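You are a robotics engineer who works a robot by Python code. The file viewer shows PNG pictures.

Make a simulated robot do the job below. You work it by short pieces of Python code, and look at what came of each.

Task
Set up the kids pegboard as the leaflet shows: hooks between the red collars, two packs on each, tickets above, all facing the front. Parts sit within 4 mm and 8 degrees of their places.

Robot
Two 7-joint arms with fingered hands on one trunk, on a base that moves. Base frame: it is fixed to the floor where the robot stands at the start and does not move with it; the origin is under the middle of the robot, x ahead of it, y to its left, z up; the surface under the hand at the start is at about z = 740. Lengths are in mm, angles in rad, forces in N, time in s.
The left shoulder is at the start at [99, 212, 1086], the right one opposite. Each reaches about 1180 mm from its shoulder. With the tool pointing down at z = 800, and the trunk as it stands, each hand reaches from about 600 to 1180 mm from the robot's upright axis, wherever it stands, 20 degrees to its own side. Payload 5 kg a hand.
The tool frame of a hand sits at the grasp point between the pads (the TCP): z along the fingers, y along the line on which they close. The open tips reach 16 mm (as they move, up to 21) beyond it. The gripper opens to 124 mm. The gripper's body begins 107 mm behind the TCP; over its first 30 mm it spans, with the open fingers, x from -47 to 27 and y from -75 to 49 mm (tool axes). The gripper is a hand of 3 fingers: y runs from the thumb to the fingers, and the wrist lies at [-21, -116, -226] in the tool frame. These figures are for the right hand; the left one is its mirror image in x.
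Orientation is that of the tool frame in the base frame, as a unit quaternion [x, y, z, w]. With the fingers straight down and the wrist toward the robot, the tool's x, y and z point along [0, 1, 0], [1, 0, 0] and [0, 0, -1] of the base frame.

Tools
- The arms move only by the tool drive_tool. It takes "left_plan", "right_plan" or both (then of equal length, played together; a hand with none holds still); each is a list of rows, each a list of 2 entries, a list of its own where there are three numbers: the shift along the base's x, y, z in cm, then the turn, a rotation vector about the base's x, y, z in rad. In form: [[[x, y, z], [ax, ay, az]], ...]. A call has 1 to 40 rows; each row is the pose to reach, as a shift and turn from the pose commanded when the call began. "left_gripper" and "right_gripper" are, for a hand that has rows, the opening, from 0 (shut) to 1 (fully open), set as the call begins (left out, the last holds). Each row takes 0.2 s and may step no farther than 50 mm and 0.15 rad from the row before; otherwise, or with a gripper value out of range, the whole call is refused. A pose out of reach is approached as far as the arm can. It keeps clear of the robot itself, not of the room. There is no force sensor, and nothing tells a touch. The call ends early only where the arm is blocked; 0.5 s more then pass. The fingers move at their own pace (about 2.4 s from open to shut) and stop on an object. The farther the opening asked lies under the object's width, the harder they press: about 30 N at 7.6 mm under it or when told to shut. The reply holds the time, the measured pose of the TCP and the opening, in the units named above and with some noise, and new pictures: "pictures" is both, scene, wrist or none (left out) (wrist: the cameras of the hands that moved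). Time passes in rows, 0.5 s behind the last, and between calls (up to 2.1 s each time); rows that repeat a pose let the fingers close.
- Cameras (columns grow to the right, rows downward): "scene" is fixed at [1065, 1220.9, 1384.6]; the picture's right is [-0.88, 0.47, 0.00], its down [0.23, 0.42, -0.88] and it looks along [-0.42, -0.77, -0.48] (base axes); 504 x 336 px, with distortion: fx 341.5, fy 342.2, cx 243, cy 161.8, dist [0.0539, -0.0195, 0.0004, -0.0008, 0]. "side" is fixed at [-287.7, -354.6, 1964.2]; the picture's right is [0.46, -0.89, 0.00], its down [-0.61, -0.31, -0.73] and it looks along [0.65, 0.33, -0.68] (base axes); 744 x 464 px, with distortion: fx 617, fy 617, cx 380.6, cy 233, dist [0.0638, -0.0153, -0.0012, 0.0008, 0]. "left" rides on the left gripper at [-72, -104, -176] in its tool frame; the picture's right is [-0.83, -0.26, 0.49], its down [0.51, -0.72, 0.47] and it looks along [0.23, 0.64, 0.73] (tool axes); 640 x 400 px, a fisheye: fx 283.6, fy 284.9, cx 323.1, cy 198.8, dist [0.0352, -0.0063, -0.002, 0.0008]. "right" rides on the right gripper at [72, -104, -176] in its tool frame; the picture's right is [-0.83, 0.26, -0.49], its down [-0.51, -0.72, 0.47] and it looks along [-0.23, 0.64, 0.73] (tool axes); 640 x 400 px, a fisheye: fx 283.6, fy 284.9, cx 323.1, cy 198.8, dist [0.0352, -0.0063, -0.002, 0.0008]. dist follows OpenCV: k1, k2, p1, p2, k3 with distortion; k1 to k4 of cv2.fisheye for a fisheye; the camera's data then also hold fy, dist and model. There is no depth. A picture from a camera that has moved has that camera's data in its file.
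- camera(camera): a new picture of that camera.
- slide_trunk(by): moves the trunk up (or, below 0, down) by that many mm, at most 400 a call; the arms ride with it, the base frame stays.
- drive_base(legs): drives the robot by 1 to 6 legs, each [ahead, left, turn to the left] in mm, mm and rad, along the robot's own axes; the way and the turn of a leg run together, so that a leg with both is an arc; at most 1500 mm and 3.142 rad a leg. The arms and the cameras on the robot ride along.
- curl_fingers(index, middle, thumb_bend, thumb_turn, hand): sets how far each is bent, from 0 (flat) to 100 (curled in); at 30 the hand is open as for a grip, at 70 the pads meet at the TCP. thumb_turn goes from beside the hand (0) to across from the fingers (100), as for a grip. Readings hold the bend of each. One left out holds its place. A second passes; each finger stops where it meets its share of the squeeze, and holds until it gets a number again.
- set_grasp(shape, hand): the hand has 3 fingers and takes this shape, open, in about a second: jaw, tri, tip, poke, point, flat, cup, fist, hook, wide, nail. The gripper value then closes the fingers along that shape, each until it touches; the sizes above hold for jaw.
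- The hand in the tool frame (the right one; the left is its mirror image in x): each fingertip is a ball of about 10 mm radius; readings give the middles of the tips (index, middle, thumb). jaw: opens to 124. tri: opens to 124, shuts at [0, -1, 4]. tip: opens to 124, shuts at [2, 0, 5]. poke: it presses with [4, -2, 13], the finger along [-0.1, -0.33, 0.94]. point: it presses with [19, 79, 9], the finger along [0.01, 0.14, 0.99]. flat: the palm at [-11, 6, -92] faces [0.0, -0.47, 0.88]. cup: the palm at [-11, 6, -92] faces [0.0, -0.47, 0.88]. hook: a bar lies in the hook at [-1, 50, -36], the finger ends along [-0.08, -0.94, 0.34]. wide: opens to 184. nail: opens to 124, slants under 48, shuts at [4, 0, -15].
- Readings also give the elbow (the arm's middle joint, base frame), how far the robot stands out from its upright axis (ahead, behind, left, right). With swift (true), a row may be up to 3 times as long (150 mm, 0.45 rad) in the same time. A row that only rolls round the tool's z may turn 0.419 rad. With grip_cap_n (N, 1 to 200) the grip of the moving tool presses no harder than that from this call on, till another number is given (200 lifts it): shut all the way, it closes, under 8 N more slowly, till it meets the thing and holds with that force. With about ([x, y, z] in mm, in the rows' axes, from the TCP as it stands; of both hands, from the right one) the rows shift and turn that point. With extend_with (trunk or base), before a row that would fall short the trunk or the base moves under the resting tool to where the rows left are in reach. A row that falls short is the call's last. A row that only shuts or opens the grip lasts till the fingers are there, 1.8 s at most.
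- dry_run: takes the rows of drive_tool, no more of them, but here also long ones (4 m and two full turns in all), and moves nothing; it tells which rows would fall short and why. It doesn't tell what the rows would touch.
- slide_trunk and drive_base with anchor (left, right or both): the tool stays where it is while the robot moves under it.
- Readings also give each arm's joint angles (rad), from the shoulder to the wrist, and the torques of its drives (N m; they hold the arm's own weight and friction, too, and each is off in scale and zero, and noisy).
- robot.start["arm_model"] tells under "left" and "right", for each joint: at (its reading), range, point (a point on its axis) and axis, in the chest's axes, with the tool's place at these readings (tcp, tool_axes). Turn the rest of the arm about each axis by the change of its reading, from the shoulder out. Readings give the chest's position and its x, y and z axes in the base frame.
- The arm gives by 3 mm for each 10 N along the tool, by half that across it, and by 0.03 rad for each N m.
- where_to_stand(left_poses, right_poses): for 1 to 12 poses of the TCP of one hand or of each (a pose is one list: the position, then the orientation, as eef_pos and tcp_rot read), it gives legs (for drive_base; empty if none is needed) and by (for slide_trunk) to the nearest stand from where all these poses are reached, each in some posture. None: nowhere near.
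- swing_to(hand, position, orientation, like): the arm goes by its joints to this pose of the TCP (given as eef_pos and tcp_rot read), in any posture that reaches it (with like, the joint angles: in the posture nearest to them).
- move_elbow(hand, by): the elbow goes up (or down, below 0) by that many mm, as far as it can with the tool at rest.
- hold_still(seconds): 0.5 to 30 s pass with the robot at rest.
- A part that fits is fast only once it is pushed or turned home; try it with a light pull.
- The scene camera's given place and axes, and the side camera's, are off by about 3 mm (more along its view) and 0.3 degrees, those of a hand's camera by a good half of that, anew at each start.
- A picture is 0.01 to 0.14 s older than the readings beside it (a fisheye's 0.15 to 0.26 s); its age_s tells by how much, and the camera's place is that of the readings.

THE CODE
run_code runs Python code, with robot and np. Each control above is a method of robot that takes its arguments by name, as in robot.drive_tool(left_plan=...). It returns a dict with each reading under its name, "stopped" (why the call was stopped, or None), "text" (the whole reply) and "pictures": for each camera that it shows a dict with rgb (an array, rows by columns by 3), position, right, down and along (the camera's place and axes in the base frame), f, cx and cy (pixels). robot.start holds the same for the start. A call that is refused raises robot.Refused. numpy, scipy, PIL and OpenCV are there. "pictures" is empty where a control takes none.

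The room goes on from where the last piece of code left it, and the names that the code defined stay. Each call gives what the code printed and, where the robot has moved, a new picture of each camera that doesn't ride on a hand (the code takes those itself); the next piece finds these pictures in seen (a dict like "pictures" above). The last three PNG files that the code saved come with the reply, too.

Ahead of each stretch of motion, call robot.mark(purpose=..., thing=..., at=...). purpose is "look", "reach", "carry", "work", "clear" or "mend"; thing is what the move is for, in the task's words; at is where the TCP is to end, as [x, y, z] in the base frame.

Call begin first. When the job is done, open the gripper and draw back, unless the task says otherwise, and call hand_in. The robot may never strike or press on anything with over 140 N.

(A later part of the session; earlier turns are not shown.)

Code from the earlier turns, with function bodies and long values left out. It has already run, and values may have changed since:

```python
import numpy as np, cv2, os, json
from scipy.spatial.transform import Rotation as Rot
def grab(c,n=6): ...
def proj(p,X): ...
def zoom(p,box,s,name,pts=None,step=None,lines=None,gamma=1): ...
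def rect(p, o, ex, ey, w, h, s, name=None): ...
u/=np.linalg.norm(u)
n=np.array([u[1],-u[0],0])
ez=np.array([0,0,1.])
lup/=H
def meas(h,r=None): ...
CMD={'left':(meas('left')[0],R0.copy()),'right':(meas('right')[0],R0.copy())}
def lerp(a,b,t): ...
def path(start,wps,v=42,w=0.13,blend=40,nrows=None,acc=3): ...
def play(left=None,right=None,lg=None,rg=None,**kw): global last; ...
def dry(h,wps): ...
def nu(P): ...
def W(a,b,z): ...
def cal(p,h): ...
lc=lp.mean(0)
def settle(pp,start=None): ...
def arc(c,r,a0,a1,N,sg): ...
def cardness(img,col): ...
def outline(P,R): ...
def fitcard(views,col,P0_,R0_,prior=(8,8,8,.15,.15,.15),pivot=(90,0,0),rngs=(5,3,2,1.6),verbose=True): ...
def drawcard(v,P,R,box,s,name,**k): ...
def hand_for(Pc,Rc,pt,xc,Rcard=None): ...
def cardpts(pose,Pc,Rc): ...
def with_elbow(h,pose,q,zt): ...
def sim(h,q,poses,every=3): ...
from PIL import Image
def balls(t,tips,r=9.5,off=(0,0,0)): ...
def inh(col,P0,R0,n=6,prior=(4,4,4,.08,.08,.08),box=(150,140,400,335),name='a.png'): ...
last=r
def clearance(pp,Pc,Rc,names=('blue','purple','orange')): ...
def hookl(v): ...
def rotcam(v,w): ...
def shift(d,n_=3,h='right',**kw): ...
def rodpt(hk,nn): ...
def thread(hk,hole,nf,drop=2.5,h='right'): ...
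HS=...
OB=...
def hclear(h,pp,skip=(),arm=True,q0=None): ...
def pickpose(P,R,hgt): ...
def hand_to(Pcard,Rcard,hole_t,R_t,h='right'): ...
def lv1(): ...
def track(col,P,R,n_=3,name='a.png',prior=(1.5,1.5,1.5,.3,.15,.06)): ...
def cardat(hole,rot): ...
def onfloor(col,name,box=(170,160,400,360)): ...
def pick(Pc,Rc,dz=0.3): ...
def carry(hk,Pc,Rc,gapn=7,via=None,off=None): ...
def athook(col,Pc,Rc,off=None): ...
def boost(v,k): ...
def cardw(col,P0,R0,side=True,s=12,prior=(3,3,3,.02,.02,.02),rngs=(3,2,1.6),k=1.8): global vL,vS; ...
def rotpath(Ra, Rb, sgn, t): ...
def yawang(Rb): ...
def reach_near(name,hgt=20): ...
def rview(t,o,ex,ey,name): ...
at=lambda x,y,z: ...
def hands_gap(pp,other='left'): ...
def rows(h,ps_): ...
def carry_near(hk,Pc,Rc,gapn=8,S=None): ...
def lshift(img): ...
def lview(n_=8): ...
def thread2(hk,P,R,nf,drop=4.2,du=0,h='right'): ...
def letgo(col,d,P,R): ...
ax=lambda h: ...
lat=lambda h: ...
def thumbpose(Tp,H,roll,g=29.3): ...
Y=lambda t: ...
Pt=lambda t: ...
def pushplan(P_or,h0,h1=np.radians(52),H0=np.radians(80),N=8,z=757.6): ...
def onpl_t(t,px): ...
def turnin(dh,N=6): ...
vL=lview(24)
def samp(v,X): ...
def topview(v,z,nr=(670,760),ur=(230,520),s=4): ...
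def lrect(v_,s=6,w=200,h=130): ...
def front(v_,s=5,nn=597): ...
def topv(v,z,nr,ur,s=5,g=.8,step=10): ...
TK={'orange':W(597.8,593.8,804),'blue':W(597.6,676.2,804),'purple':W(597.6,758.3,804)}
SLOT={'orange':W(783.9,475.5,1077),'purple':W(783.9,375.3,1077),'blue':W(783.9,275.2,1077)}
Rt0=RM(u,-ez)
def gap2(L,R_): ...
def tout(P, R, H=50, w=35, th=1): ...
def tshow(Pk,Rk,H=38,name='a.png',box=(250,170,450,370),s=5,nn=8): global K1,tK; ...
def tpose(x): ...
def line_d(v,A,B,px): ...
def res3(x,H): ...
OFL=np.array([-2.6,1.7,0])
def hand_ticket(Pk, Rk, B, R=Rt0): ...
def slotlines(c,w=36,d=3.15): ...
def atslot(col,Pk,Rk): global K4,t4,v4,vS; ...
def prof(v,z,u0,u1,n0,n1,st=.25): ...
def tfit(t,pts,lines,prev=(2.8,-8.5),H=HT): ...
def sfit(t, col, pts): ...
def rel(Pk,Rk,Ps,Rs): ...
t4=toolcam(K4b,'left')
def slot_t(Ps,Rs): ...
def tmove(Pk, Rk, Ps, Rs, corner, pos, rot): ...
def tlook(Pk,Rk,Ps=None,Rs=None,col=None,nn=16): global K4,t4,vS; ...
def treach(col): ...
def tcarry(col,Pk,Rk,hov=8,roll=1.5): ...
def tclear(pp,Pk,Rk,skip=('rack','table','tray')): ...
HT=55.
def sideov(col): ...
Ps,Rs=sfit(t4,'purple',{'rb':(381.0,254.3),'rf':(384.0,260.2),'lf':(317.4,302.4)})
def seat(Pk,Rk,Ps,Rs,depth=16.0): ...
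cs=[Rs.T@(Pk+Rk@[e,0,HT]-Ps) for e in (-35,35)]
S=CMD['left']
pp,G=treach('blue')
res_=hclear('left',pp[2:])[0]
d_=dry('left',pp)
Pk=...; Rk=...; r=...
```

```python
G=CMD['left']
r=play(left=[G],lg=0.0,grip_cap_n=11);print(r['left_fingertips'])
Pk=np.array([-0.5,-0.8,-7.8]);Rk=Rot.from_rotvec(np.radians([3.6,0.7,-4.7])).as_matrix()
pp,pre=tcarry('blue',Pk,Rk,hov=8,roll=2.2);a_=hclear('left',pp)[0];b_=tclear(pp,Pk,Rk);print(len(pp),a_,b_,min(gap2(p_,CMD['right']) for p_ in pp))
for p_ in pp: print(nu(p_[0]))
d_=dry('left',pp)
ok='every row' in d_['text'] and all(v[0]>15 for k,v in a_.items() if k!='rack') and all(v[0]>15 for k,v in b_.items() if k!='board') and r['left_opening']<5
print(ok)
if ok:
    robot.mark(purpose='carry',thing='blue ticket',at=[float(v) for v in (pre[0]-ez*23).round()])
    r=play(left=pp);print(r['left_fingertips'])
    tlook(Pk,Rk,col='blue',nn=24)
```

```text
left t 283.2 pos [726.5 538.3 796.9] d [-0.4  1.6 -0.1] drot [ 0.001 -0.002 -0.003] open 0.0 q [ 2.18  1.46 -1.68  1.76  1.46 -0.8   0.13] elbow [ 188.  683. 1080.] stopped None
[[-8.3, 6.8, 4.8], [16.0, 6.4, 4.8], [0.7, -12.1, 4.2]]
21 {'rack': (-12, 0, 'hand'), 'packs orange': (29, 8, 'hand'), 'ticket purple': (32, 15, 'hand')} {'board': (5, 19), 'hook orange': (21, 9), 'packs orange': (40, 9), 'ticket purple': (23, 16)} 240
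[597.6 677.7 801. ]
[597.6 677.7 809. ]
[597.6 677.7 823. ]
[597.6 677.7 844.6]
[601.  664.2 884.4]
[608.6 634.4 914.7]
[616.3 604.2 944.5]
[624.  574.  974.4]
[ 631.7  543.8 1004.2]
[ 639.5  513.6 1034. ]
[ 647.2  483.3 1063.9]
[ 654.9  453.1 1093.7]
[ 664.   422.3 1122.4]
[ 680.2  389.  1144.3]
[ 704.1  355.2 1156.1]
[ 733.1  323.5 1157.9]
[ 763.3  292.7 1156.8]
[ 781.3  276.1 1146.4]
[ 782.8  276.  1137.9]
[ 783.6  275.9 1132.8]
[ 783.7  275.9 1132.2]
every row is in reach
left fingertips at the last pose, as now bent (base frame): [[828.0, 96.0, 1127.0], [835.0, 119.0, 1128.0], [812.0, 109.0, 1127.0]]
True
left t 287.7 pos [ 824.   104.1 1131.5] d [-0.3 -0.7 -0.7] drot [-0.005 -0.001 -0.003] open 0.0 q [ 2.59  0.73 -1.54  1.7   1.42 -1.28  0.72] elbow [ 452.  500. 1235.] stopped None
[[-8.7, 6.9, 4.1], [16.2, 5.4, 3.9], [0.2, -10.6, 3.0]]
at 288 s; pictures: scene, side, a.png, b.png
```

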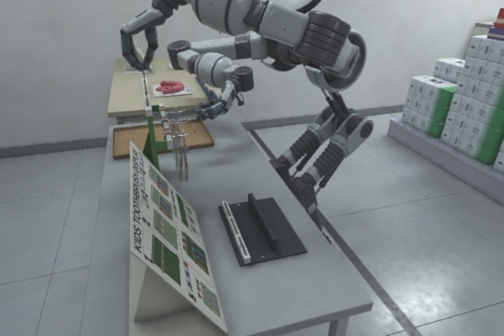

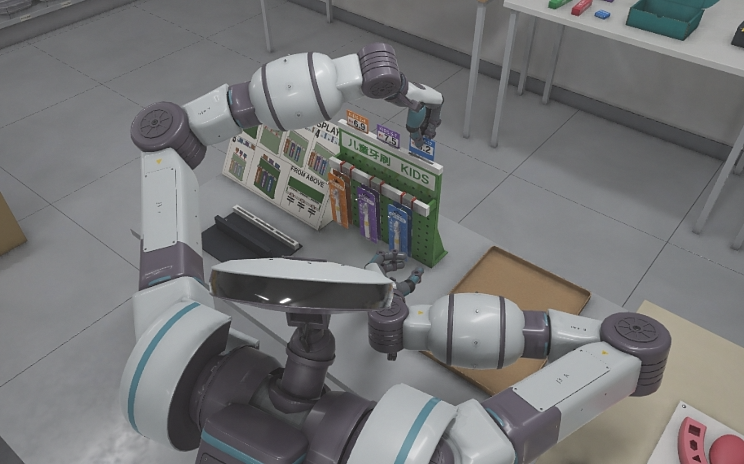

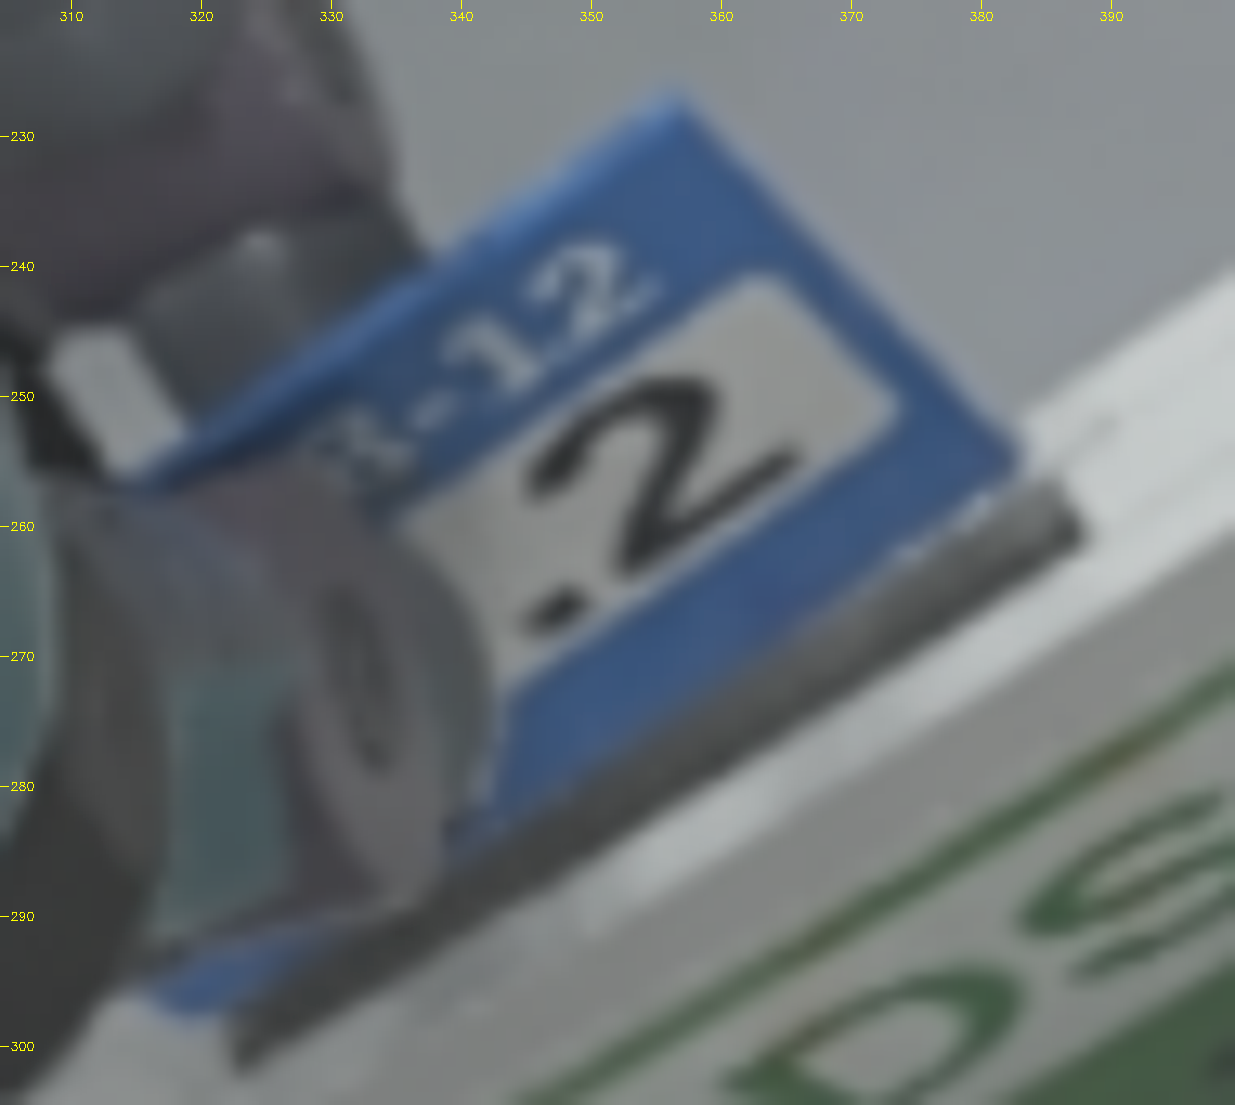

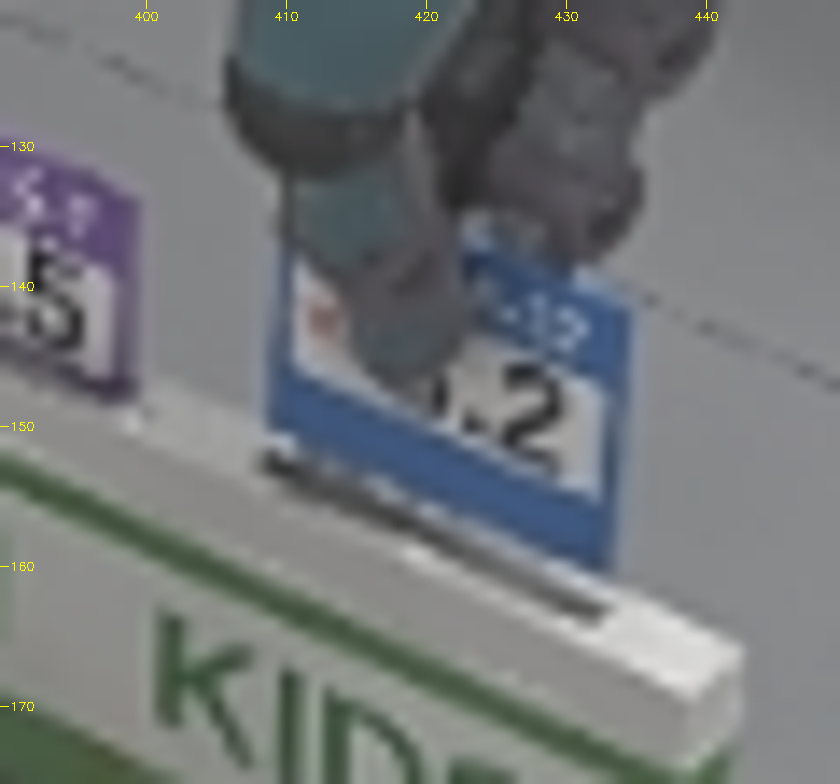

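```python
Pk,Rk=tfit(t4,{'tr':(357.2,228.3),'br':(383.4,255.2),'bl':(318.8,298.2)},[('top',(319,255.3)),('bot',(345,281.8))],prev=(-.5,-8.4),H=HT)
Ps,Rs=sfit(t4,'blue',{'rb':(385.6,255.8),'rf':(388.5,261.5),'lf':(322.8,302.4)})
rel(Pk,Rk,Ps,Rs)
zoom(t4,(305,220,400,305),13,'a.png',lines=[proj(t4,L) for L in tout(Pk,Rk,HT)+slot_t(Ps,Rs)],gamma=.9)
sideov('blue')
```

```text
ticket [-0.2 -1.  -8.6] [ 2.7  0.  -7.2] cost 0.77 bottom [-0.4 -3.6 46.4]
slot [ 0.  -4.5 54.2] dx [-1.3  0.4 -0.2] -0.0 cost 0.38
 corner -35 [-35.6   1.7  -7.2]
 corner 35 [34.3 -1.1 -8.5]
 rot [-1.   1.1 -2.3]
at 288 s; pictures: a.png, b.png
```

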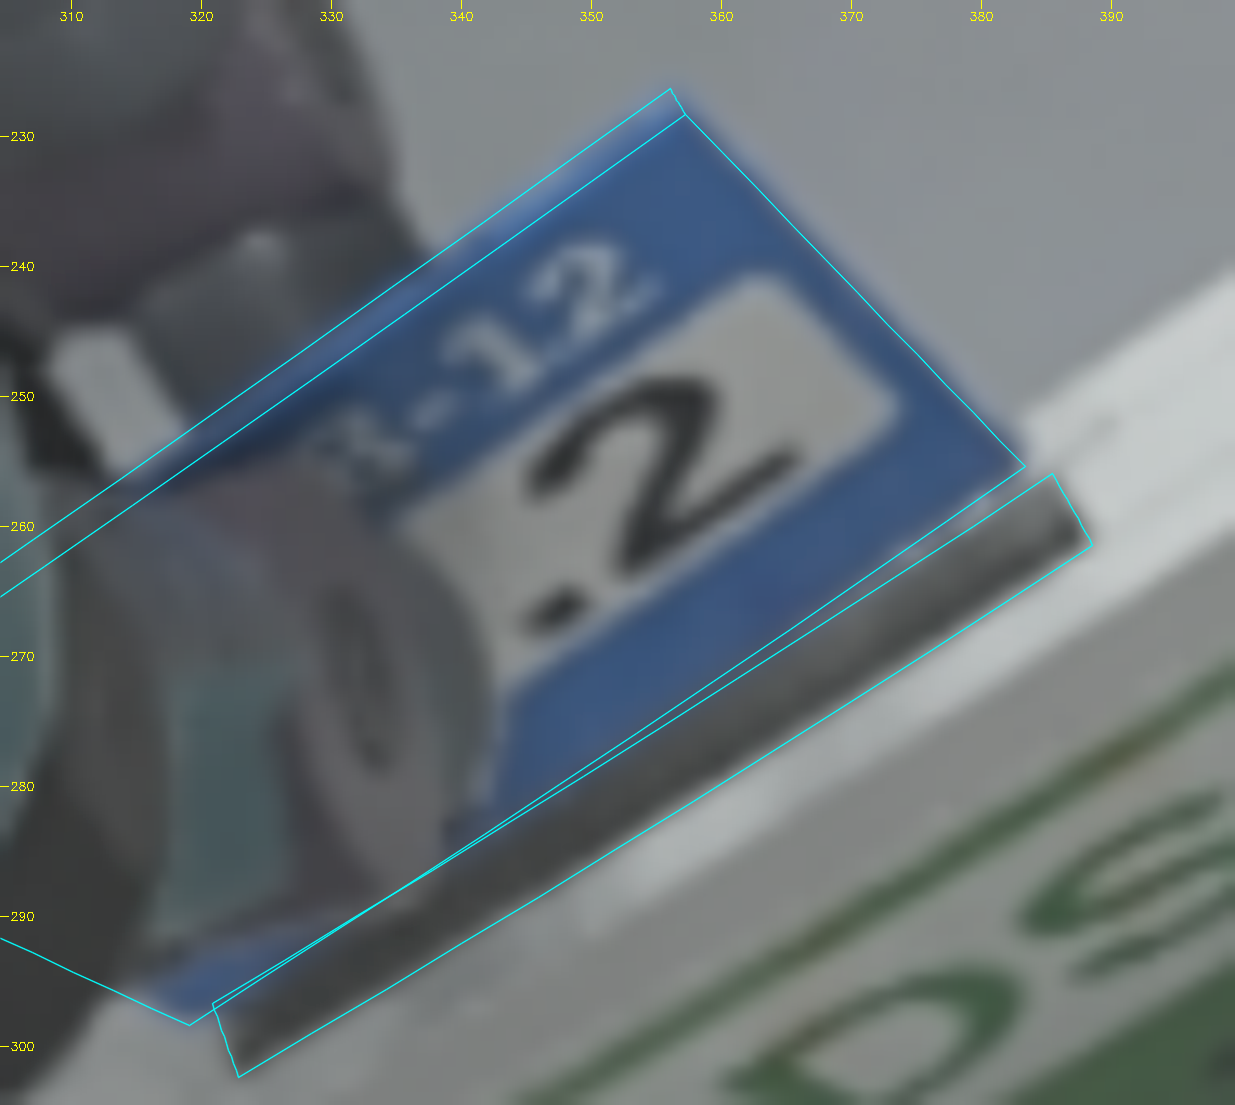

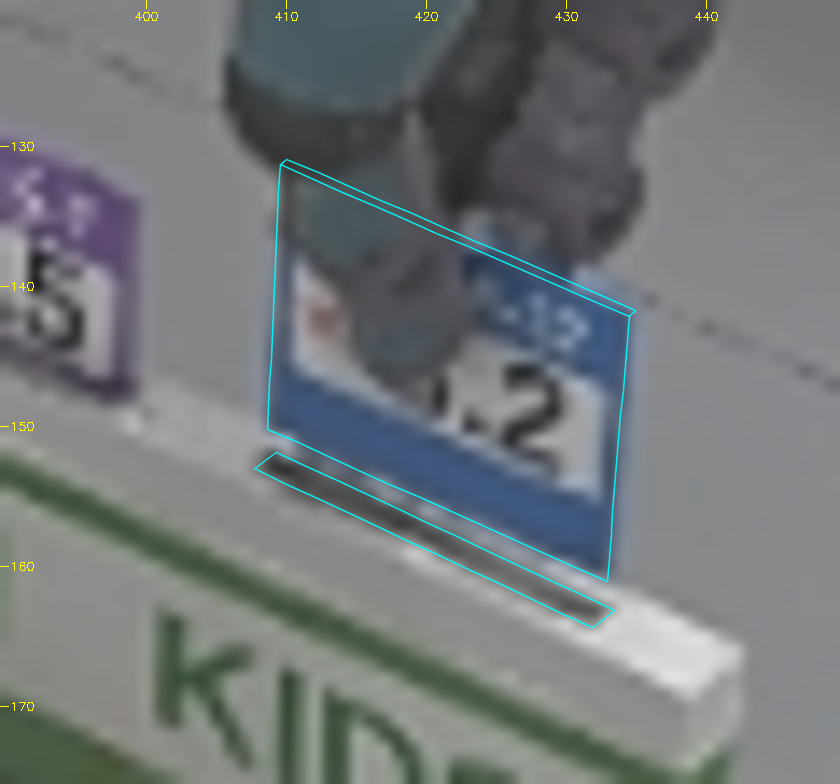

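```python
pp=[tmove(Pk,Rk,Ps,Rs,-35,p_,r_) for p_,r_ in [((-34.2,.6,-4.2),(-.4,2.2,-1.0)),((-33.6,.1,-.8),(0,2.7,-.3)),((-34.5,.1,1.2),(0,2.7,-.3)),((-35.3,.1,1.8),(0,2.7,-.3)),((-35.4,.1,1.9),(0,2.7,-.3))]]
for p_ in pp: print(nu(p_[0]))
r=play(left=pp);print(r['left_fingertips'])
tlook(Pk,Rk,col='blue')
zoom(t4,(305,220,400,305),13,'c.png',lines=[proj(t4,L) for L in tout(Pk,Rk,HT)],gamma=.9)
```

```text
[ 783.9  276.4 1129.8]
[ 784.1  276.6 1126.7]
[ 784.1  275.7 1124.7]
[ 784.1  274.9 1124.1]
[ 784.1  274.8 1124. ]
left t 289.0 pos [ 823.6  104.1 1122.7] d [-0.8  0.5 -1.3] drot [-0.005 -0.003  0.001] open 0.0 q [ 2.58  0.72 -1.55  1.7   1.43 -1.29  0.68] elbow [ 456.  502. 1234.] stopped None
[[-8.7, 6.9, 4.1], [16.2, 5.4, 3.9], [0.2, -10.6, 3.0]]
at 289 s; pictures: scene, side, a.png, b.png, c.png
```

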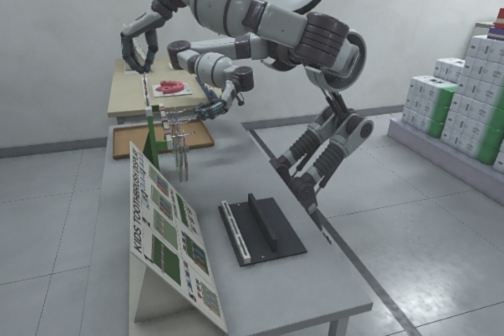

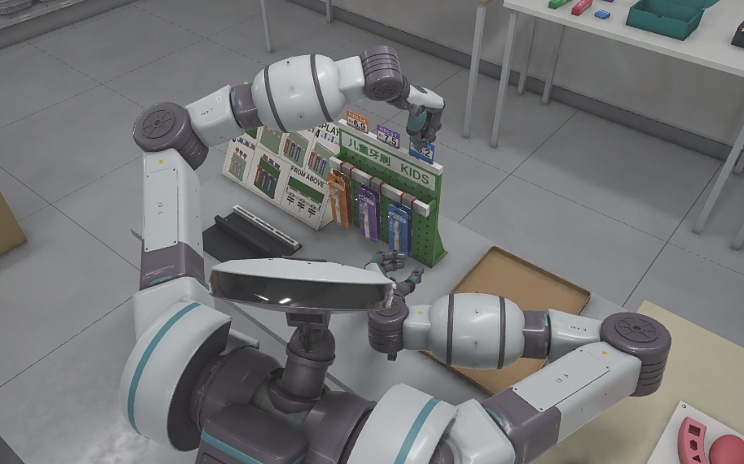

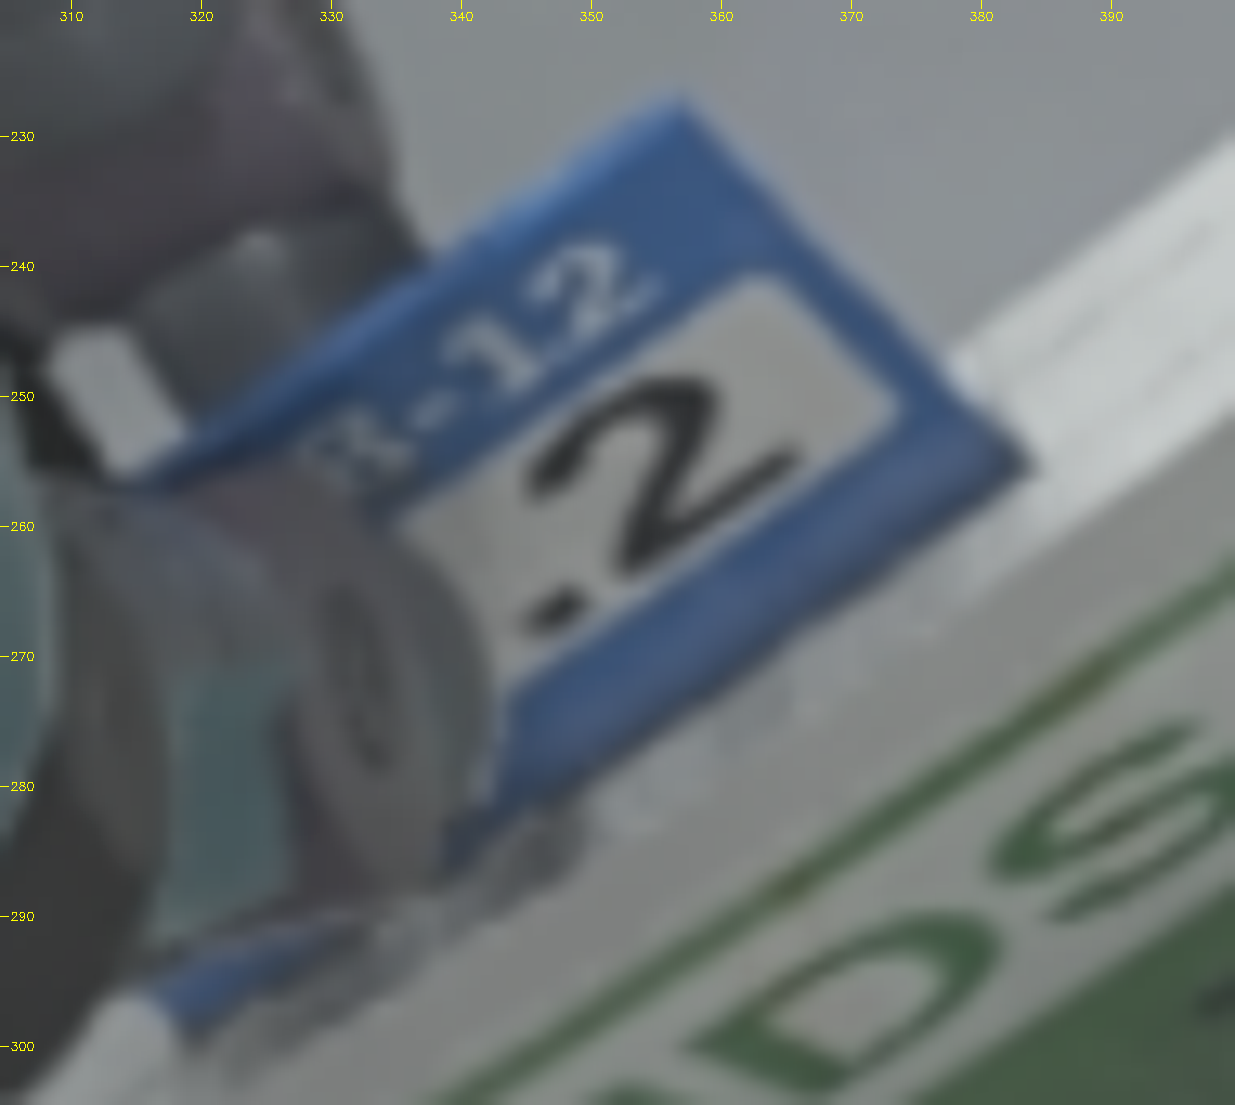

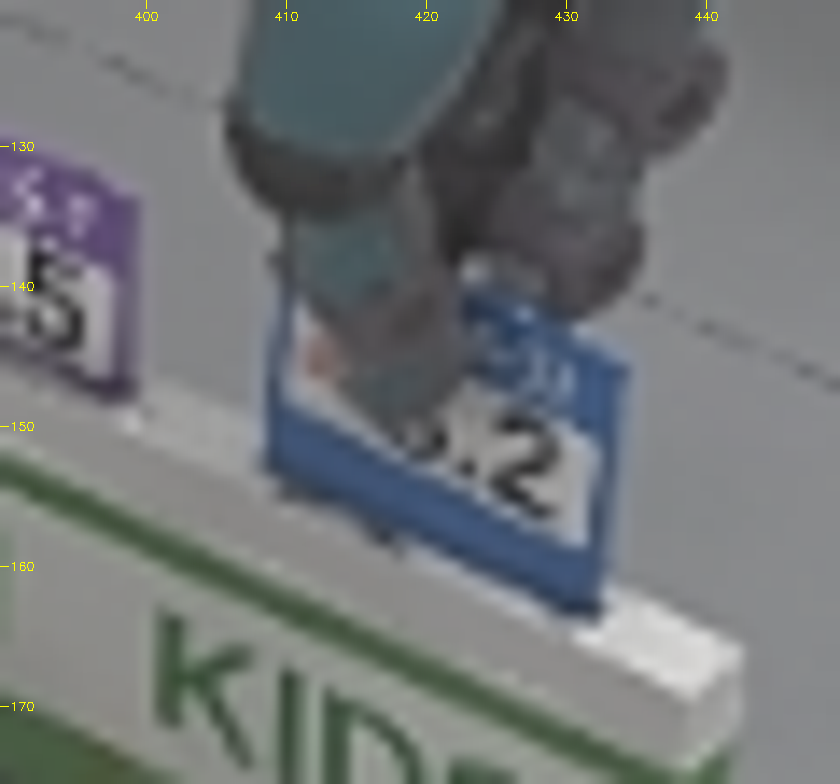

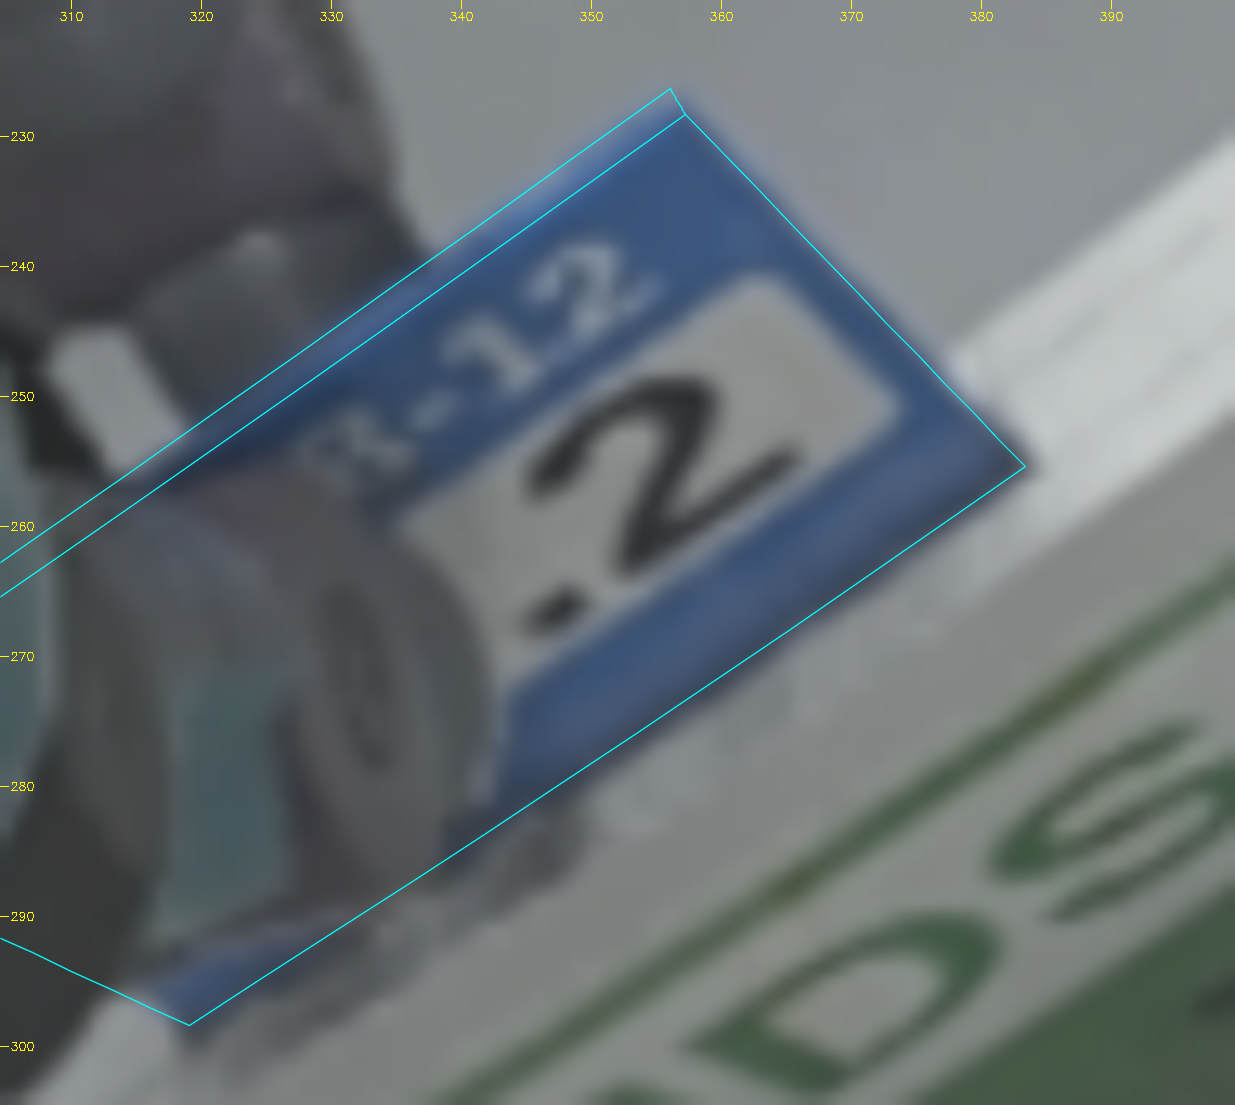

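```python
Ps,Rs=sfit(t4,'blue',{'rb':(381.2,249.8),'rf':(384.6,255.7),'lf':(319.0,300.0)})
rel(Pk,Rk,Ps,Rs)
cs=[Rs.T@(Pk+Rk@[e,0,HT]-Ps) for e in (-35,35)]
if cs[1][0]<35.7 and abs(cs[1][1])<2:
    pp=seat(Pk,Rk,Ps,Rs,depth=16.3)
    for p_ in pp: print(nu(p_[0]))
    robot.mark(purpose='work',thing='blue ticket',at=[float(v) for v in pp[-1][0].round()])
    r=play(left=pp);print(r['left_fingertips'],r['left_joint torques'])
    tlook(Pk,Rk,col='blue')
```

```text
slot [-0.5 -3.  45.4] dx [-0.9  0.  -0.2] 0.3 cost 0.53
 corner -35 [-34.8  -0.    2.6]
 corner 35 [35.1 -1.  -0.7]
 rot [-0.1  2.7 -0.8]
[ 784.7  274.6 1122.8]
[ 784.7  275.2 1121.2]
[ 784.7  276.2 1117.5]
[ 784.7  276.8 1113.5]
[ 784.7  276.9 1110.3]
[ 784.7  276.9 1108.9]
[ 784.7  276.9 1108.7]
left t 290.6 pos [ 824.7  105.3 1110.1] d [-0.7 -0.2  1.4] drot [-0.003 -0.005 -0.002] open 0.0 q [ 2.54  0.74 -1.53  1.7   1.44 -1.25  0.67] elbow [ 454.  507. 1219.] stopped None
[[-8.0, 7.2, 4.9], [16.0, 3.7, 4.6], [0.2, -10.6, 3.0]] [38.96, -3.72, 17.8, -1.08, -0.32, 0.96, 0.25]
at 291 s; pictures: scene, side, a.png, b.png
```

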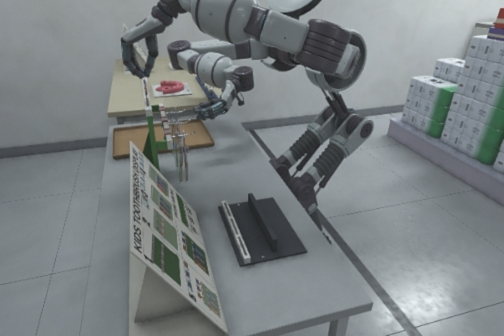

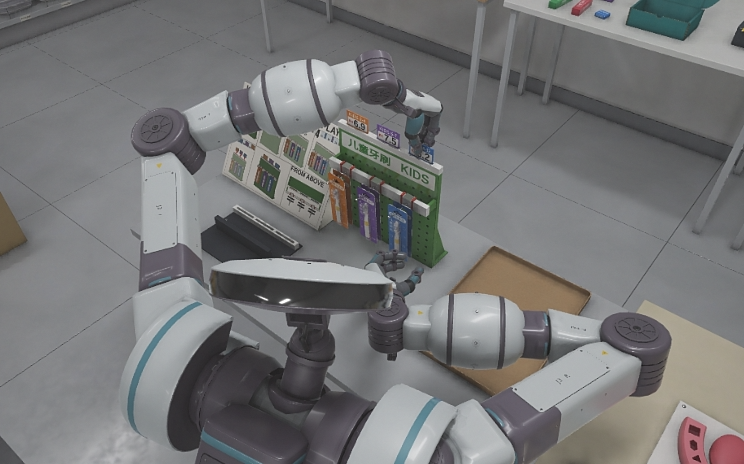

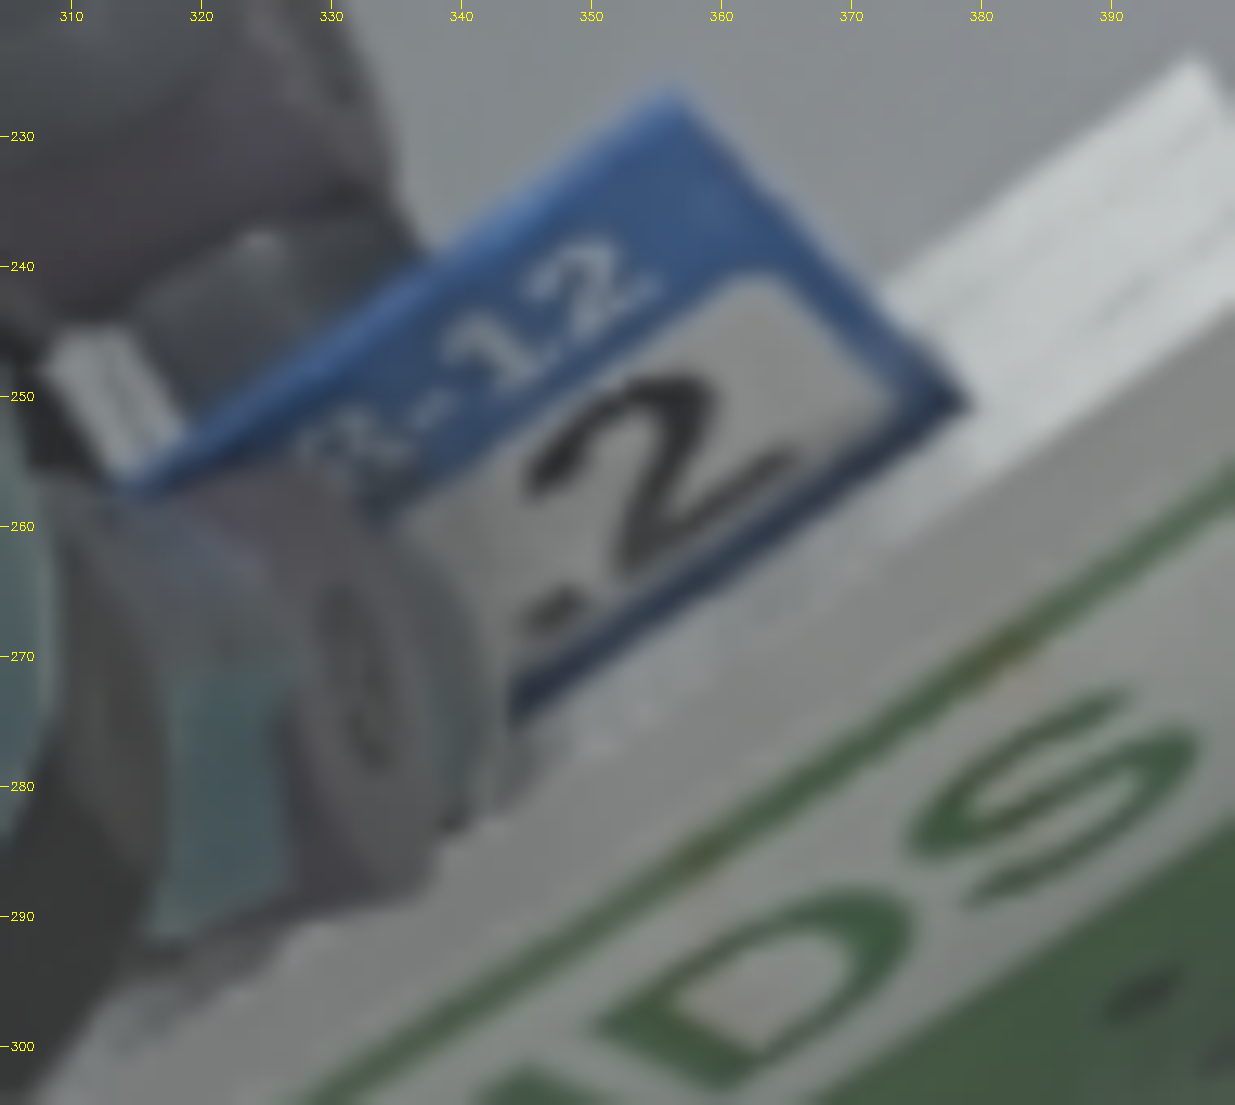

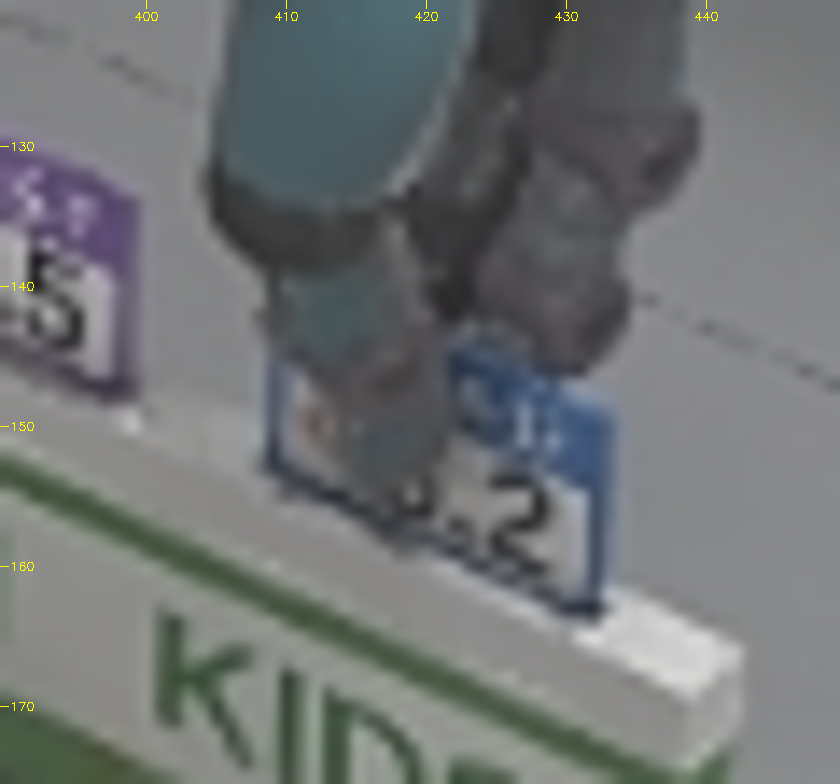

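```python
S=CMD['left'];OB['ticket blue']=((781,787),(240,311),(1077,1120))
E=(W(570,590,1110),Rt0)
a=[(S[0]+ez*16,S[1]),(S[0]+ez*44,S[1])]
pp=a+settle(path(a[-1],[(S[0]+ez*66-n*14+u*6,S[1]),(W(640,370,1172),lerp(S,E,.5)[1]),E],v=45,w=.12,blend=[14,80],acc=2))
HS0=HS;HS=HS0+[((9,72,5),11),((-16,72,5),11),((0,-72,3),12),((9,80,-30),14),((-16,80,-30),14)]
res_=hclear('left',pp[2:])[0];print(res_);print(hclear('right',[CMD['right']])[0]);HS=HS0
d_=dry('left',pp)
if 'every row' in d_['text'] and all(v[0]>15 for v in res_.values()):
    robot.mark(purpose='clear',thing='blue ticket',at=[float(v) for v in E[0].round()])
    r=play(left=[S],lg=0.18,grip_cap_n=11)
    if r['left_opening']>17:
        r=play(left=pp,right=[CMD['right']],lg=1.0,rg=1.0,grip_cap_n=60)
        KF=grab('left',24);vF=cal(KF,'left');vS=cal(grab('side',24),'side')
        zoom(vF,(330,0,640,260),4,'a.png',gamma=.8)
        zoom(vS,(310,95,460,280),6,'b.png',lines=[proj(vS,L) for k in SLOT for L in tout(SLOT[k]+ez*41,Rt0,41)],gamma=.9)
```

```text
{'ticket blue': (35, 0, 'hand')}
{}
every row is in reach
left fingertips at the last pose, as now bent (base frame): [[686.0, 448.0, 1105.0], [688.0, 472.0, 1106.0], [670.0, 460.0, 1107.0]]
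left t 292.0 pos [ 825.1  105.9 1108.3] d [-0.3  0.4 -0.4] drot [-0.003 -0.002  0.001] open 23.3 q [ 2.54  0.74 -1.53  1.7   1.44 -1.25  0.67] elbow [ 452.  506. 1216.] stopped None
left t 295.2 pos [ 679.6  456.9 1110.9] d [-1.8  0.1  0.9] drot [ 0.002  0.004 -0.   ] open 114.8 q [ 2.5   1.38 -1.37  1.86  1.59 -1.42  0.3 ] elbow [ 215.  672. 1134.] stopped None
right t 295.2 pos [624.3  37.1 923.6] d [ 1.7  0.8 -0.2] drot [ 0.002 -0.    -0.003] open 115.7 q [ 2.08  0.59 -1.73  2.51 -0.02 -1.49  0.17] elbow [ 512. -452. 1037.] stopped None
at 314 s; pictures: scene, side, a.png, b.png
```

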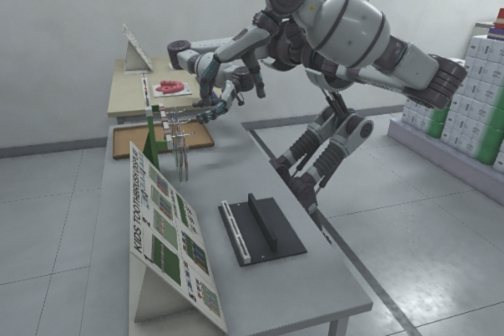

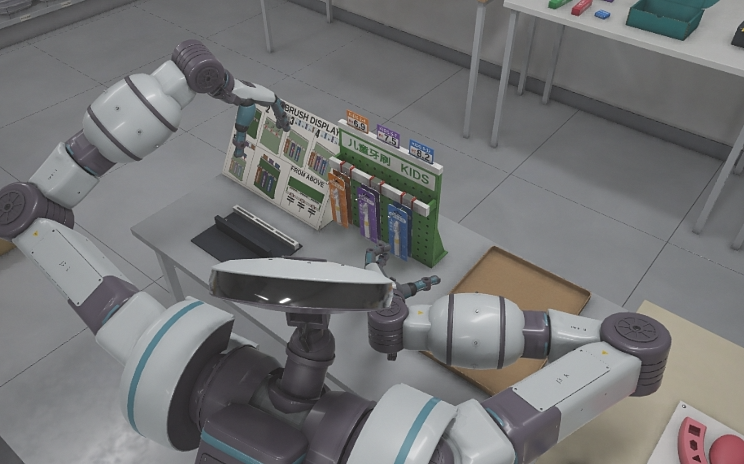

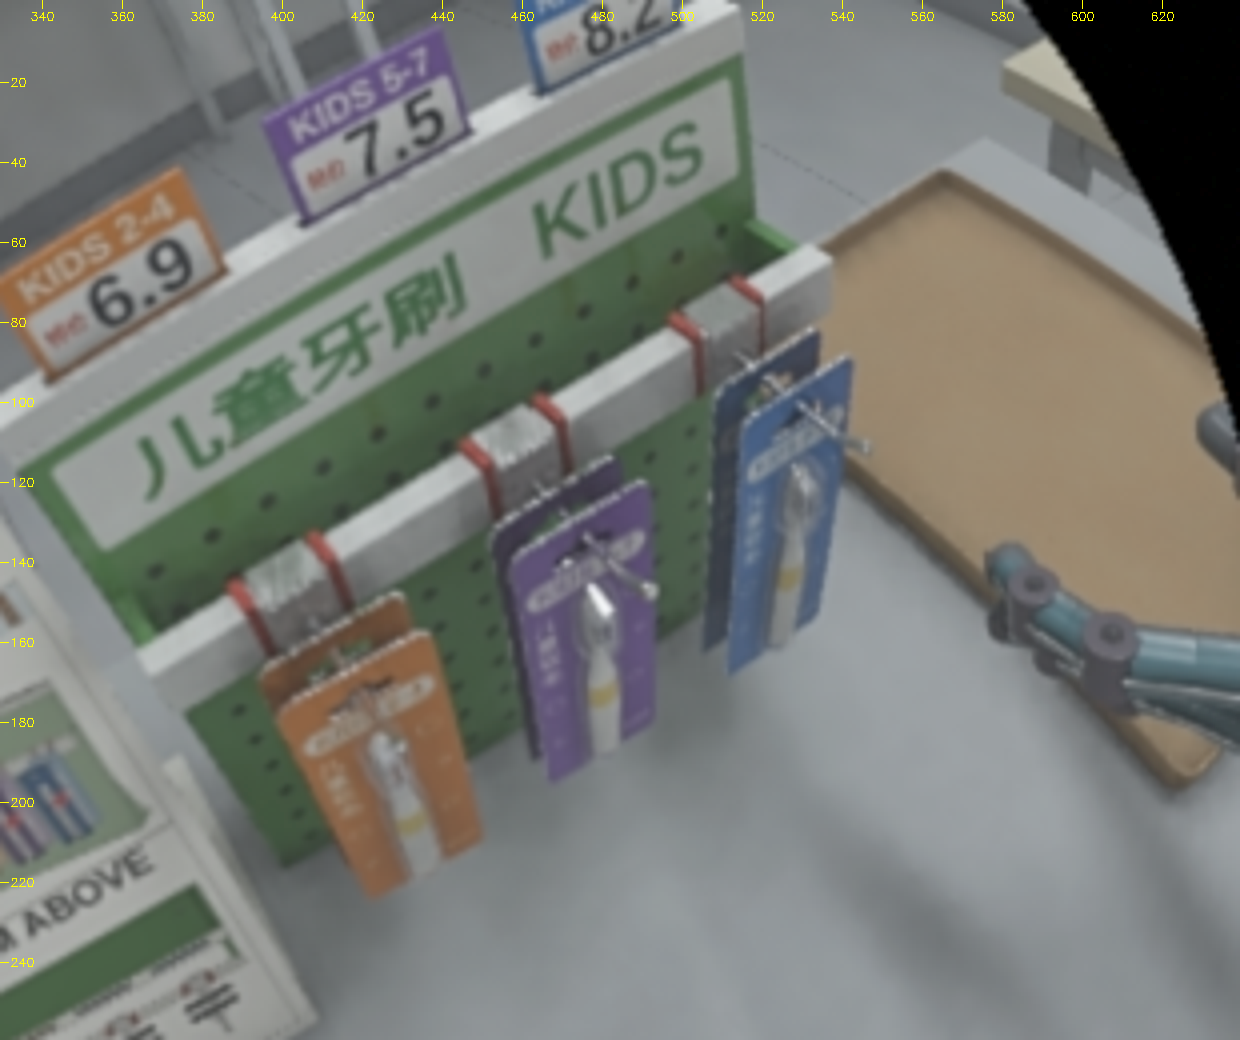

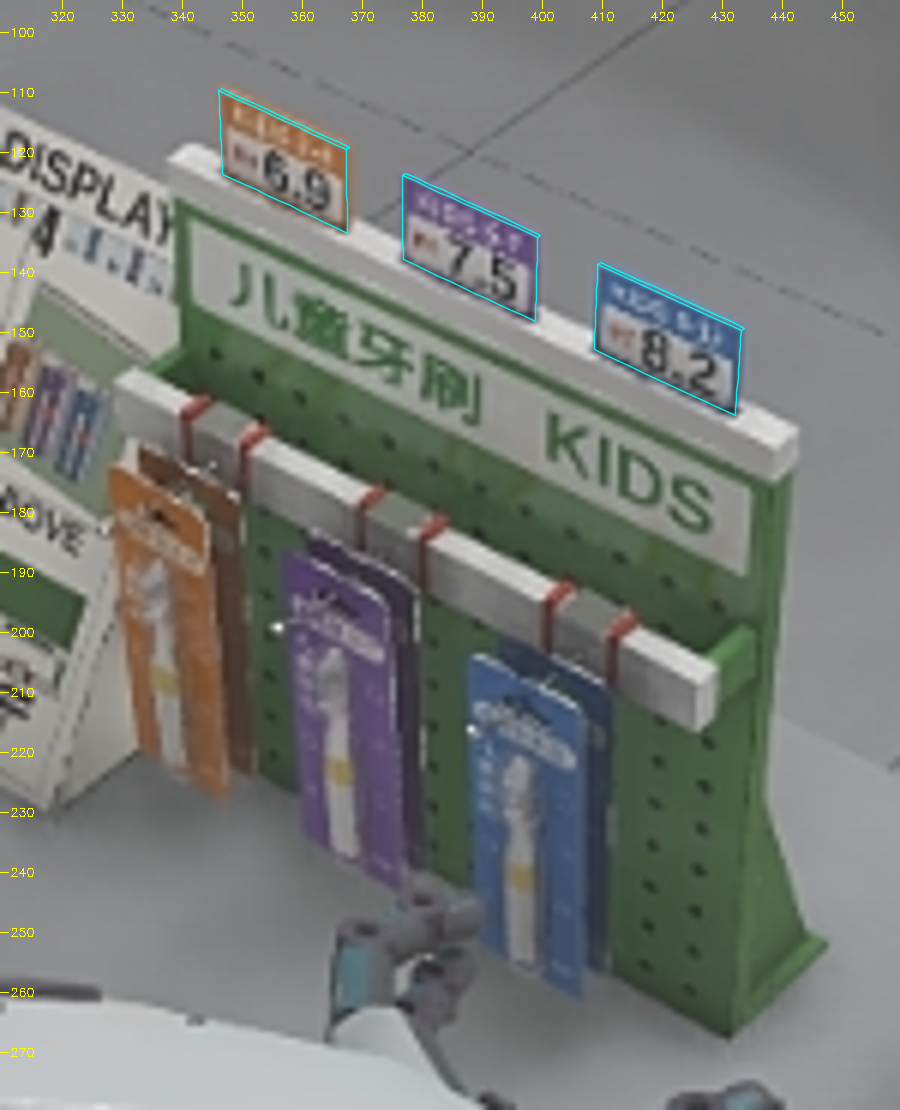

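```python
vF=cal(grab('left',8),'left');vS=cal(grab('side',8),'side');pR3=grab('right',4)
ims=[]
for v_ in (vF,vS):
    I,d=topview(v_,978.1)
    for nn in (696.5,714.6):
        for uu in (275,377,476):
            for e in(-1,1): d.line([((520-uu-e*31)*4,(760-nn)*4),((520-uu-e*40)*4,(760-nn)*4)],fill=(0,255,255))
    ims.append(np.array(I))
Image.fromarray(np.vstack(ims)).save('a.png')
o=lc+u*150+lup*265
im=rect(vL,o,-u,-lup,350,330,3);Image.fromarray((255*(im/255.)**.75).astype(np.uint8)).save('b.png')
Image.fromarray(pR3['rgb']).resize((1280,800),Image.BICUBIC).save('c.png')
for h in('left','right'):
    Ph,Rh=meas(h);print(h,[nu(Ph+Rh@np.array(x)).tolist() for x in last[h+'_fingertips']])
```

```text
left [[638.7, 580.5, 1106.6], [639.6, 606.0, 1106.1], [495.3, 589.9, 1108.7]]
right [[605.3, 237.8, 908.1], [611.3, 238.9, 931.6], [602.9, 95.5, 924.9]]
at 324 s; pictures: a.png, b.png, c.png
```

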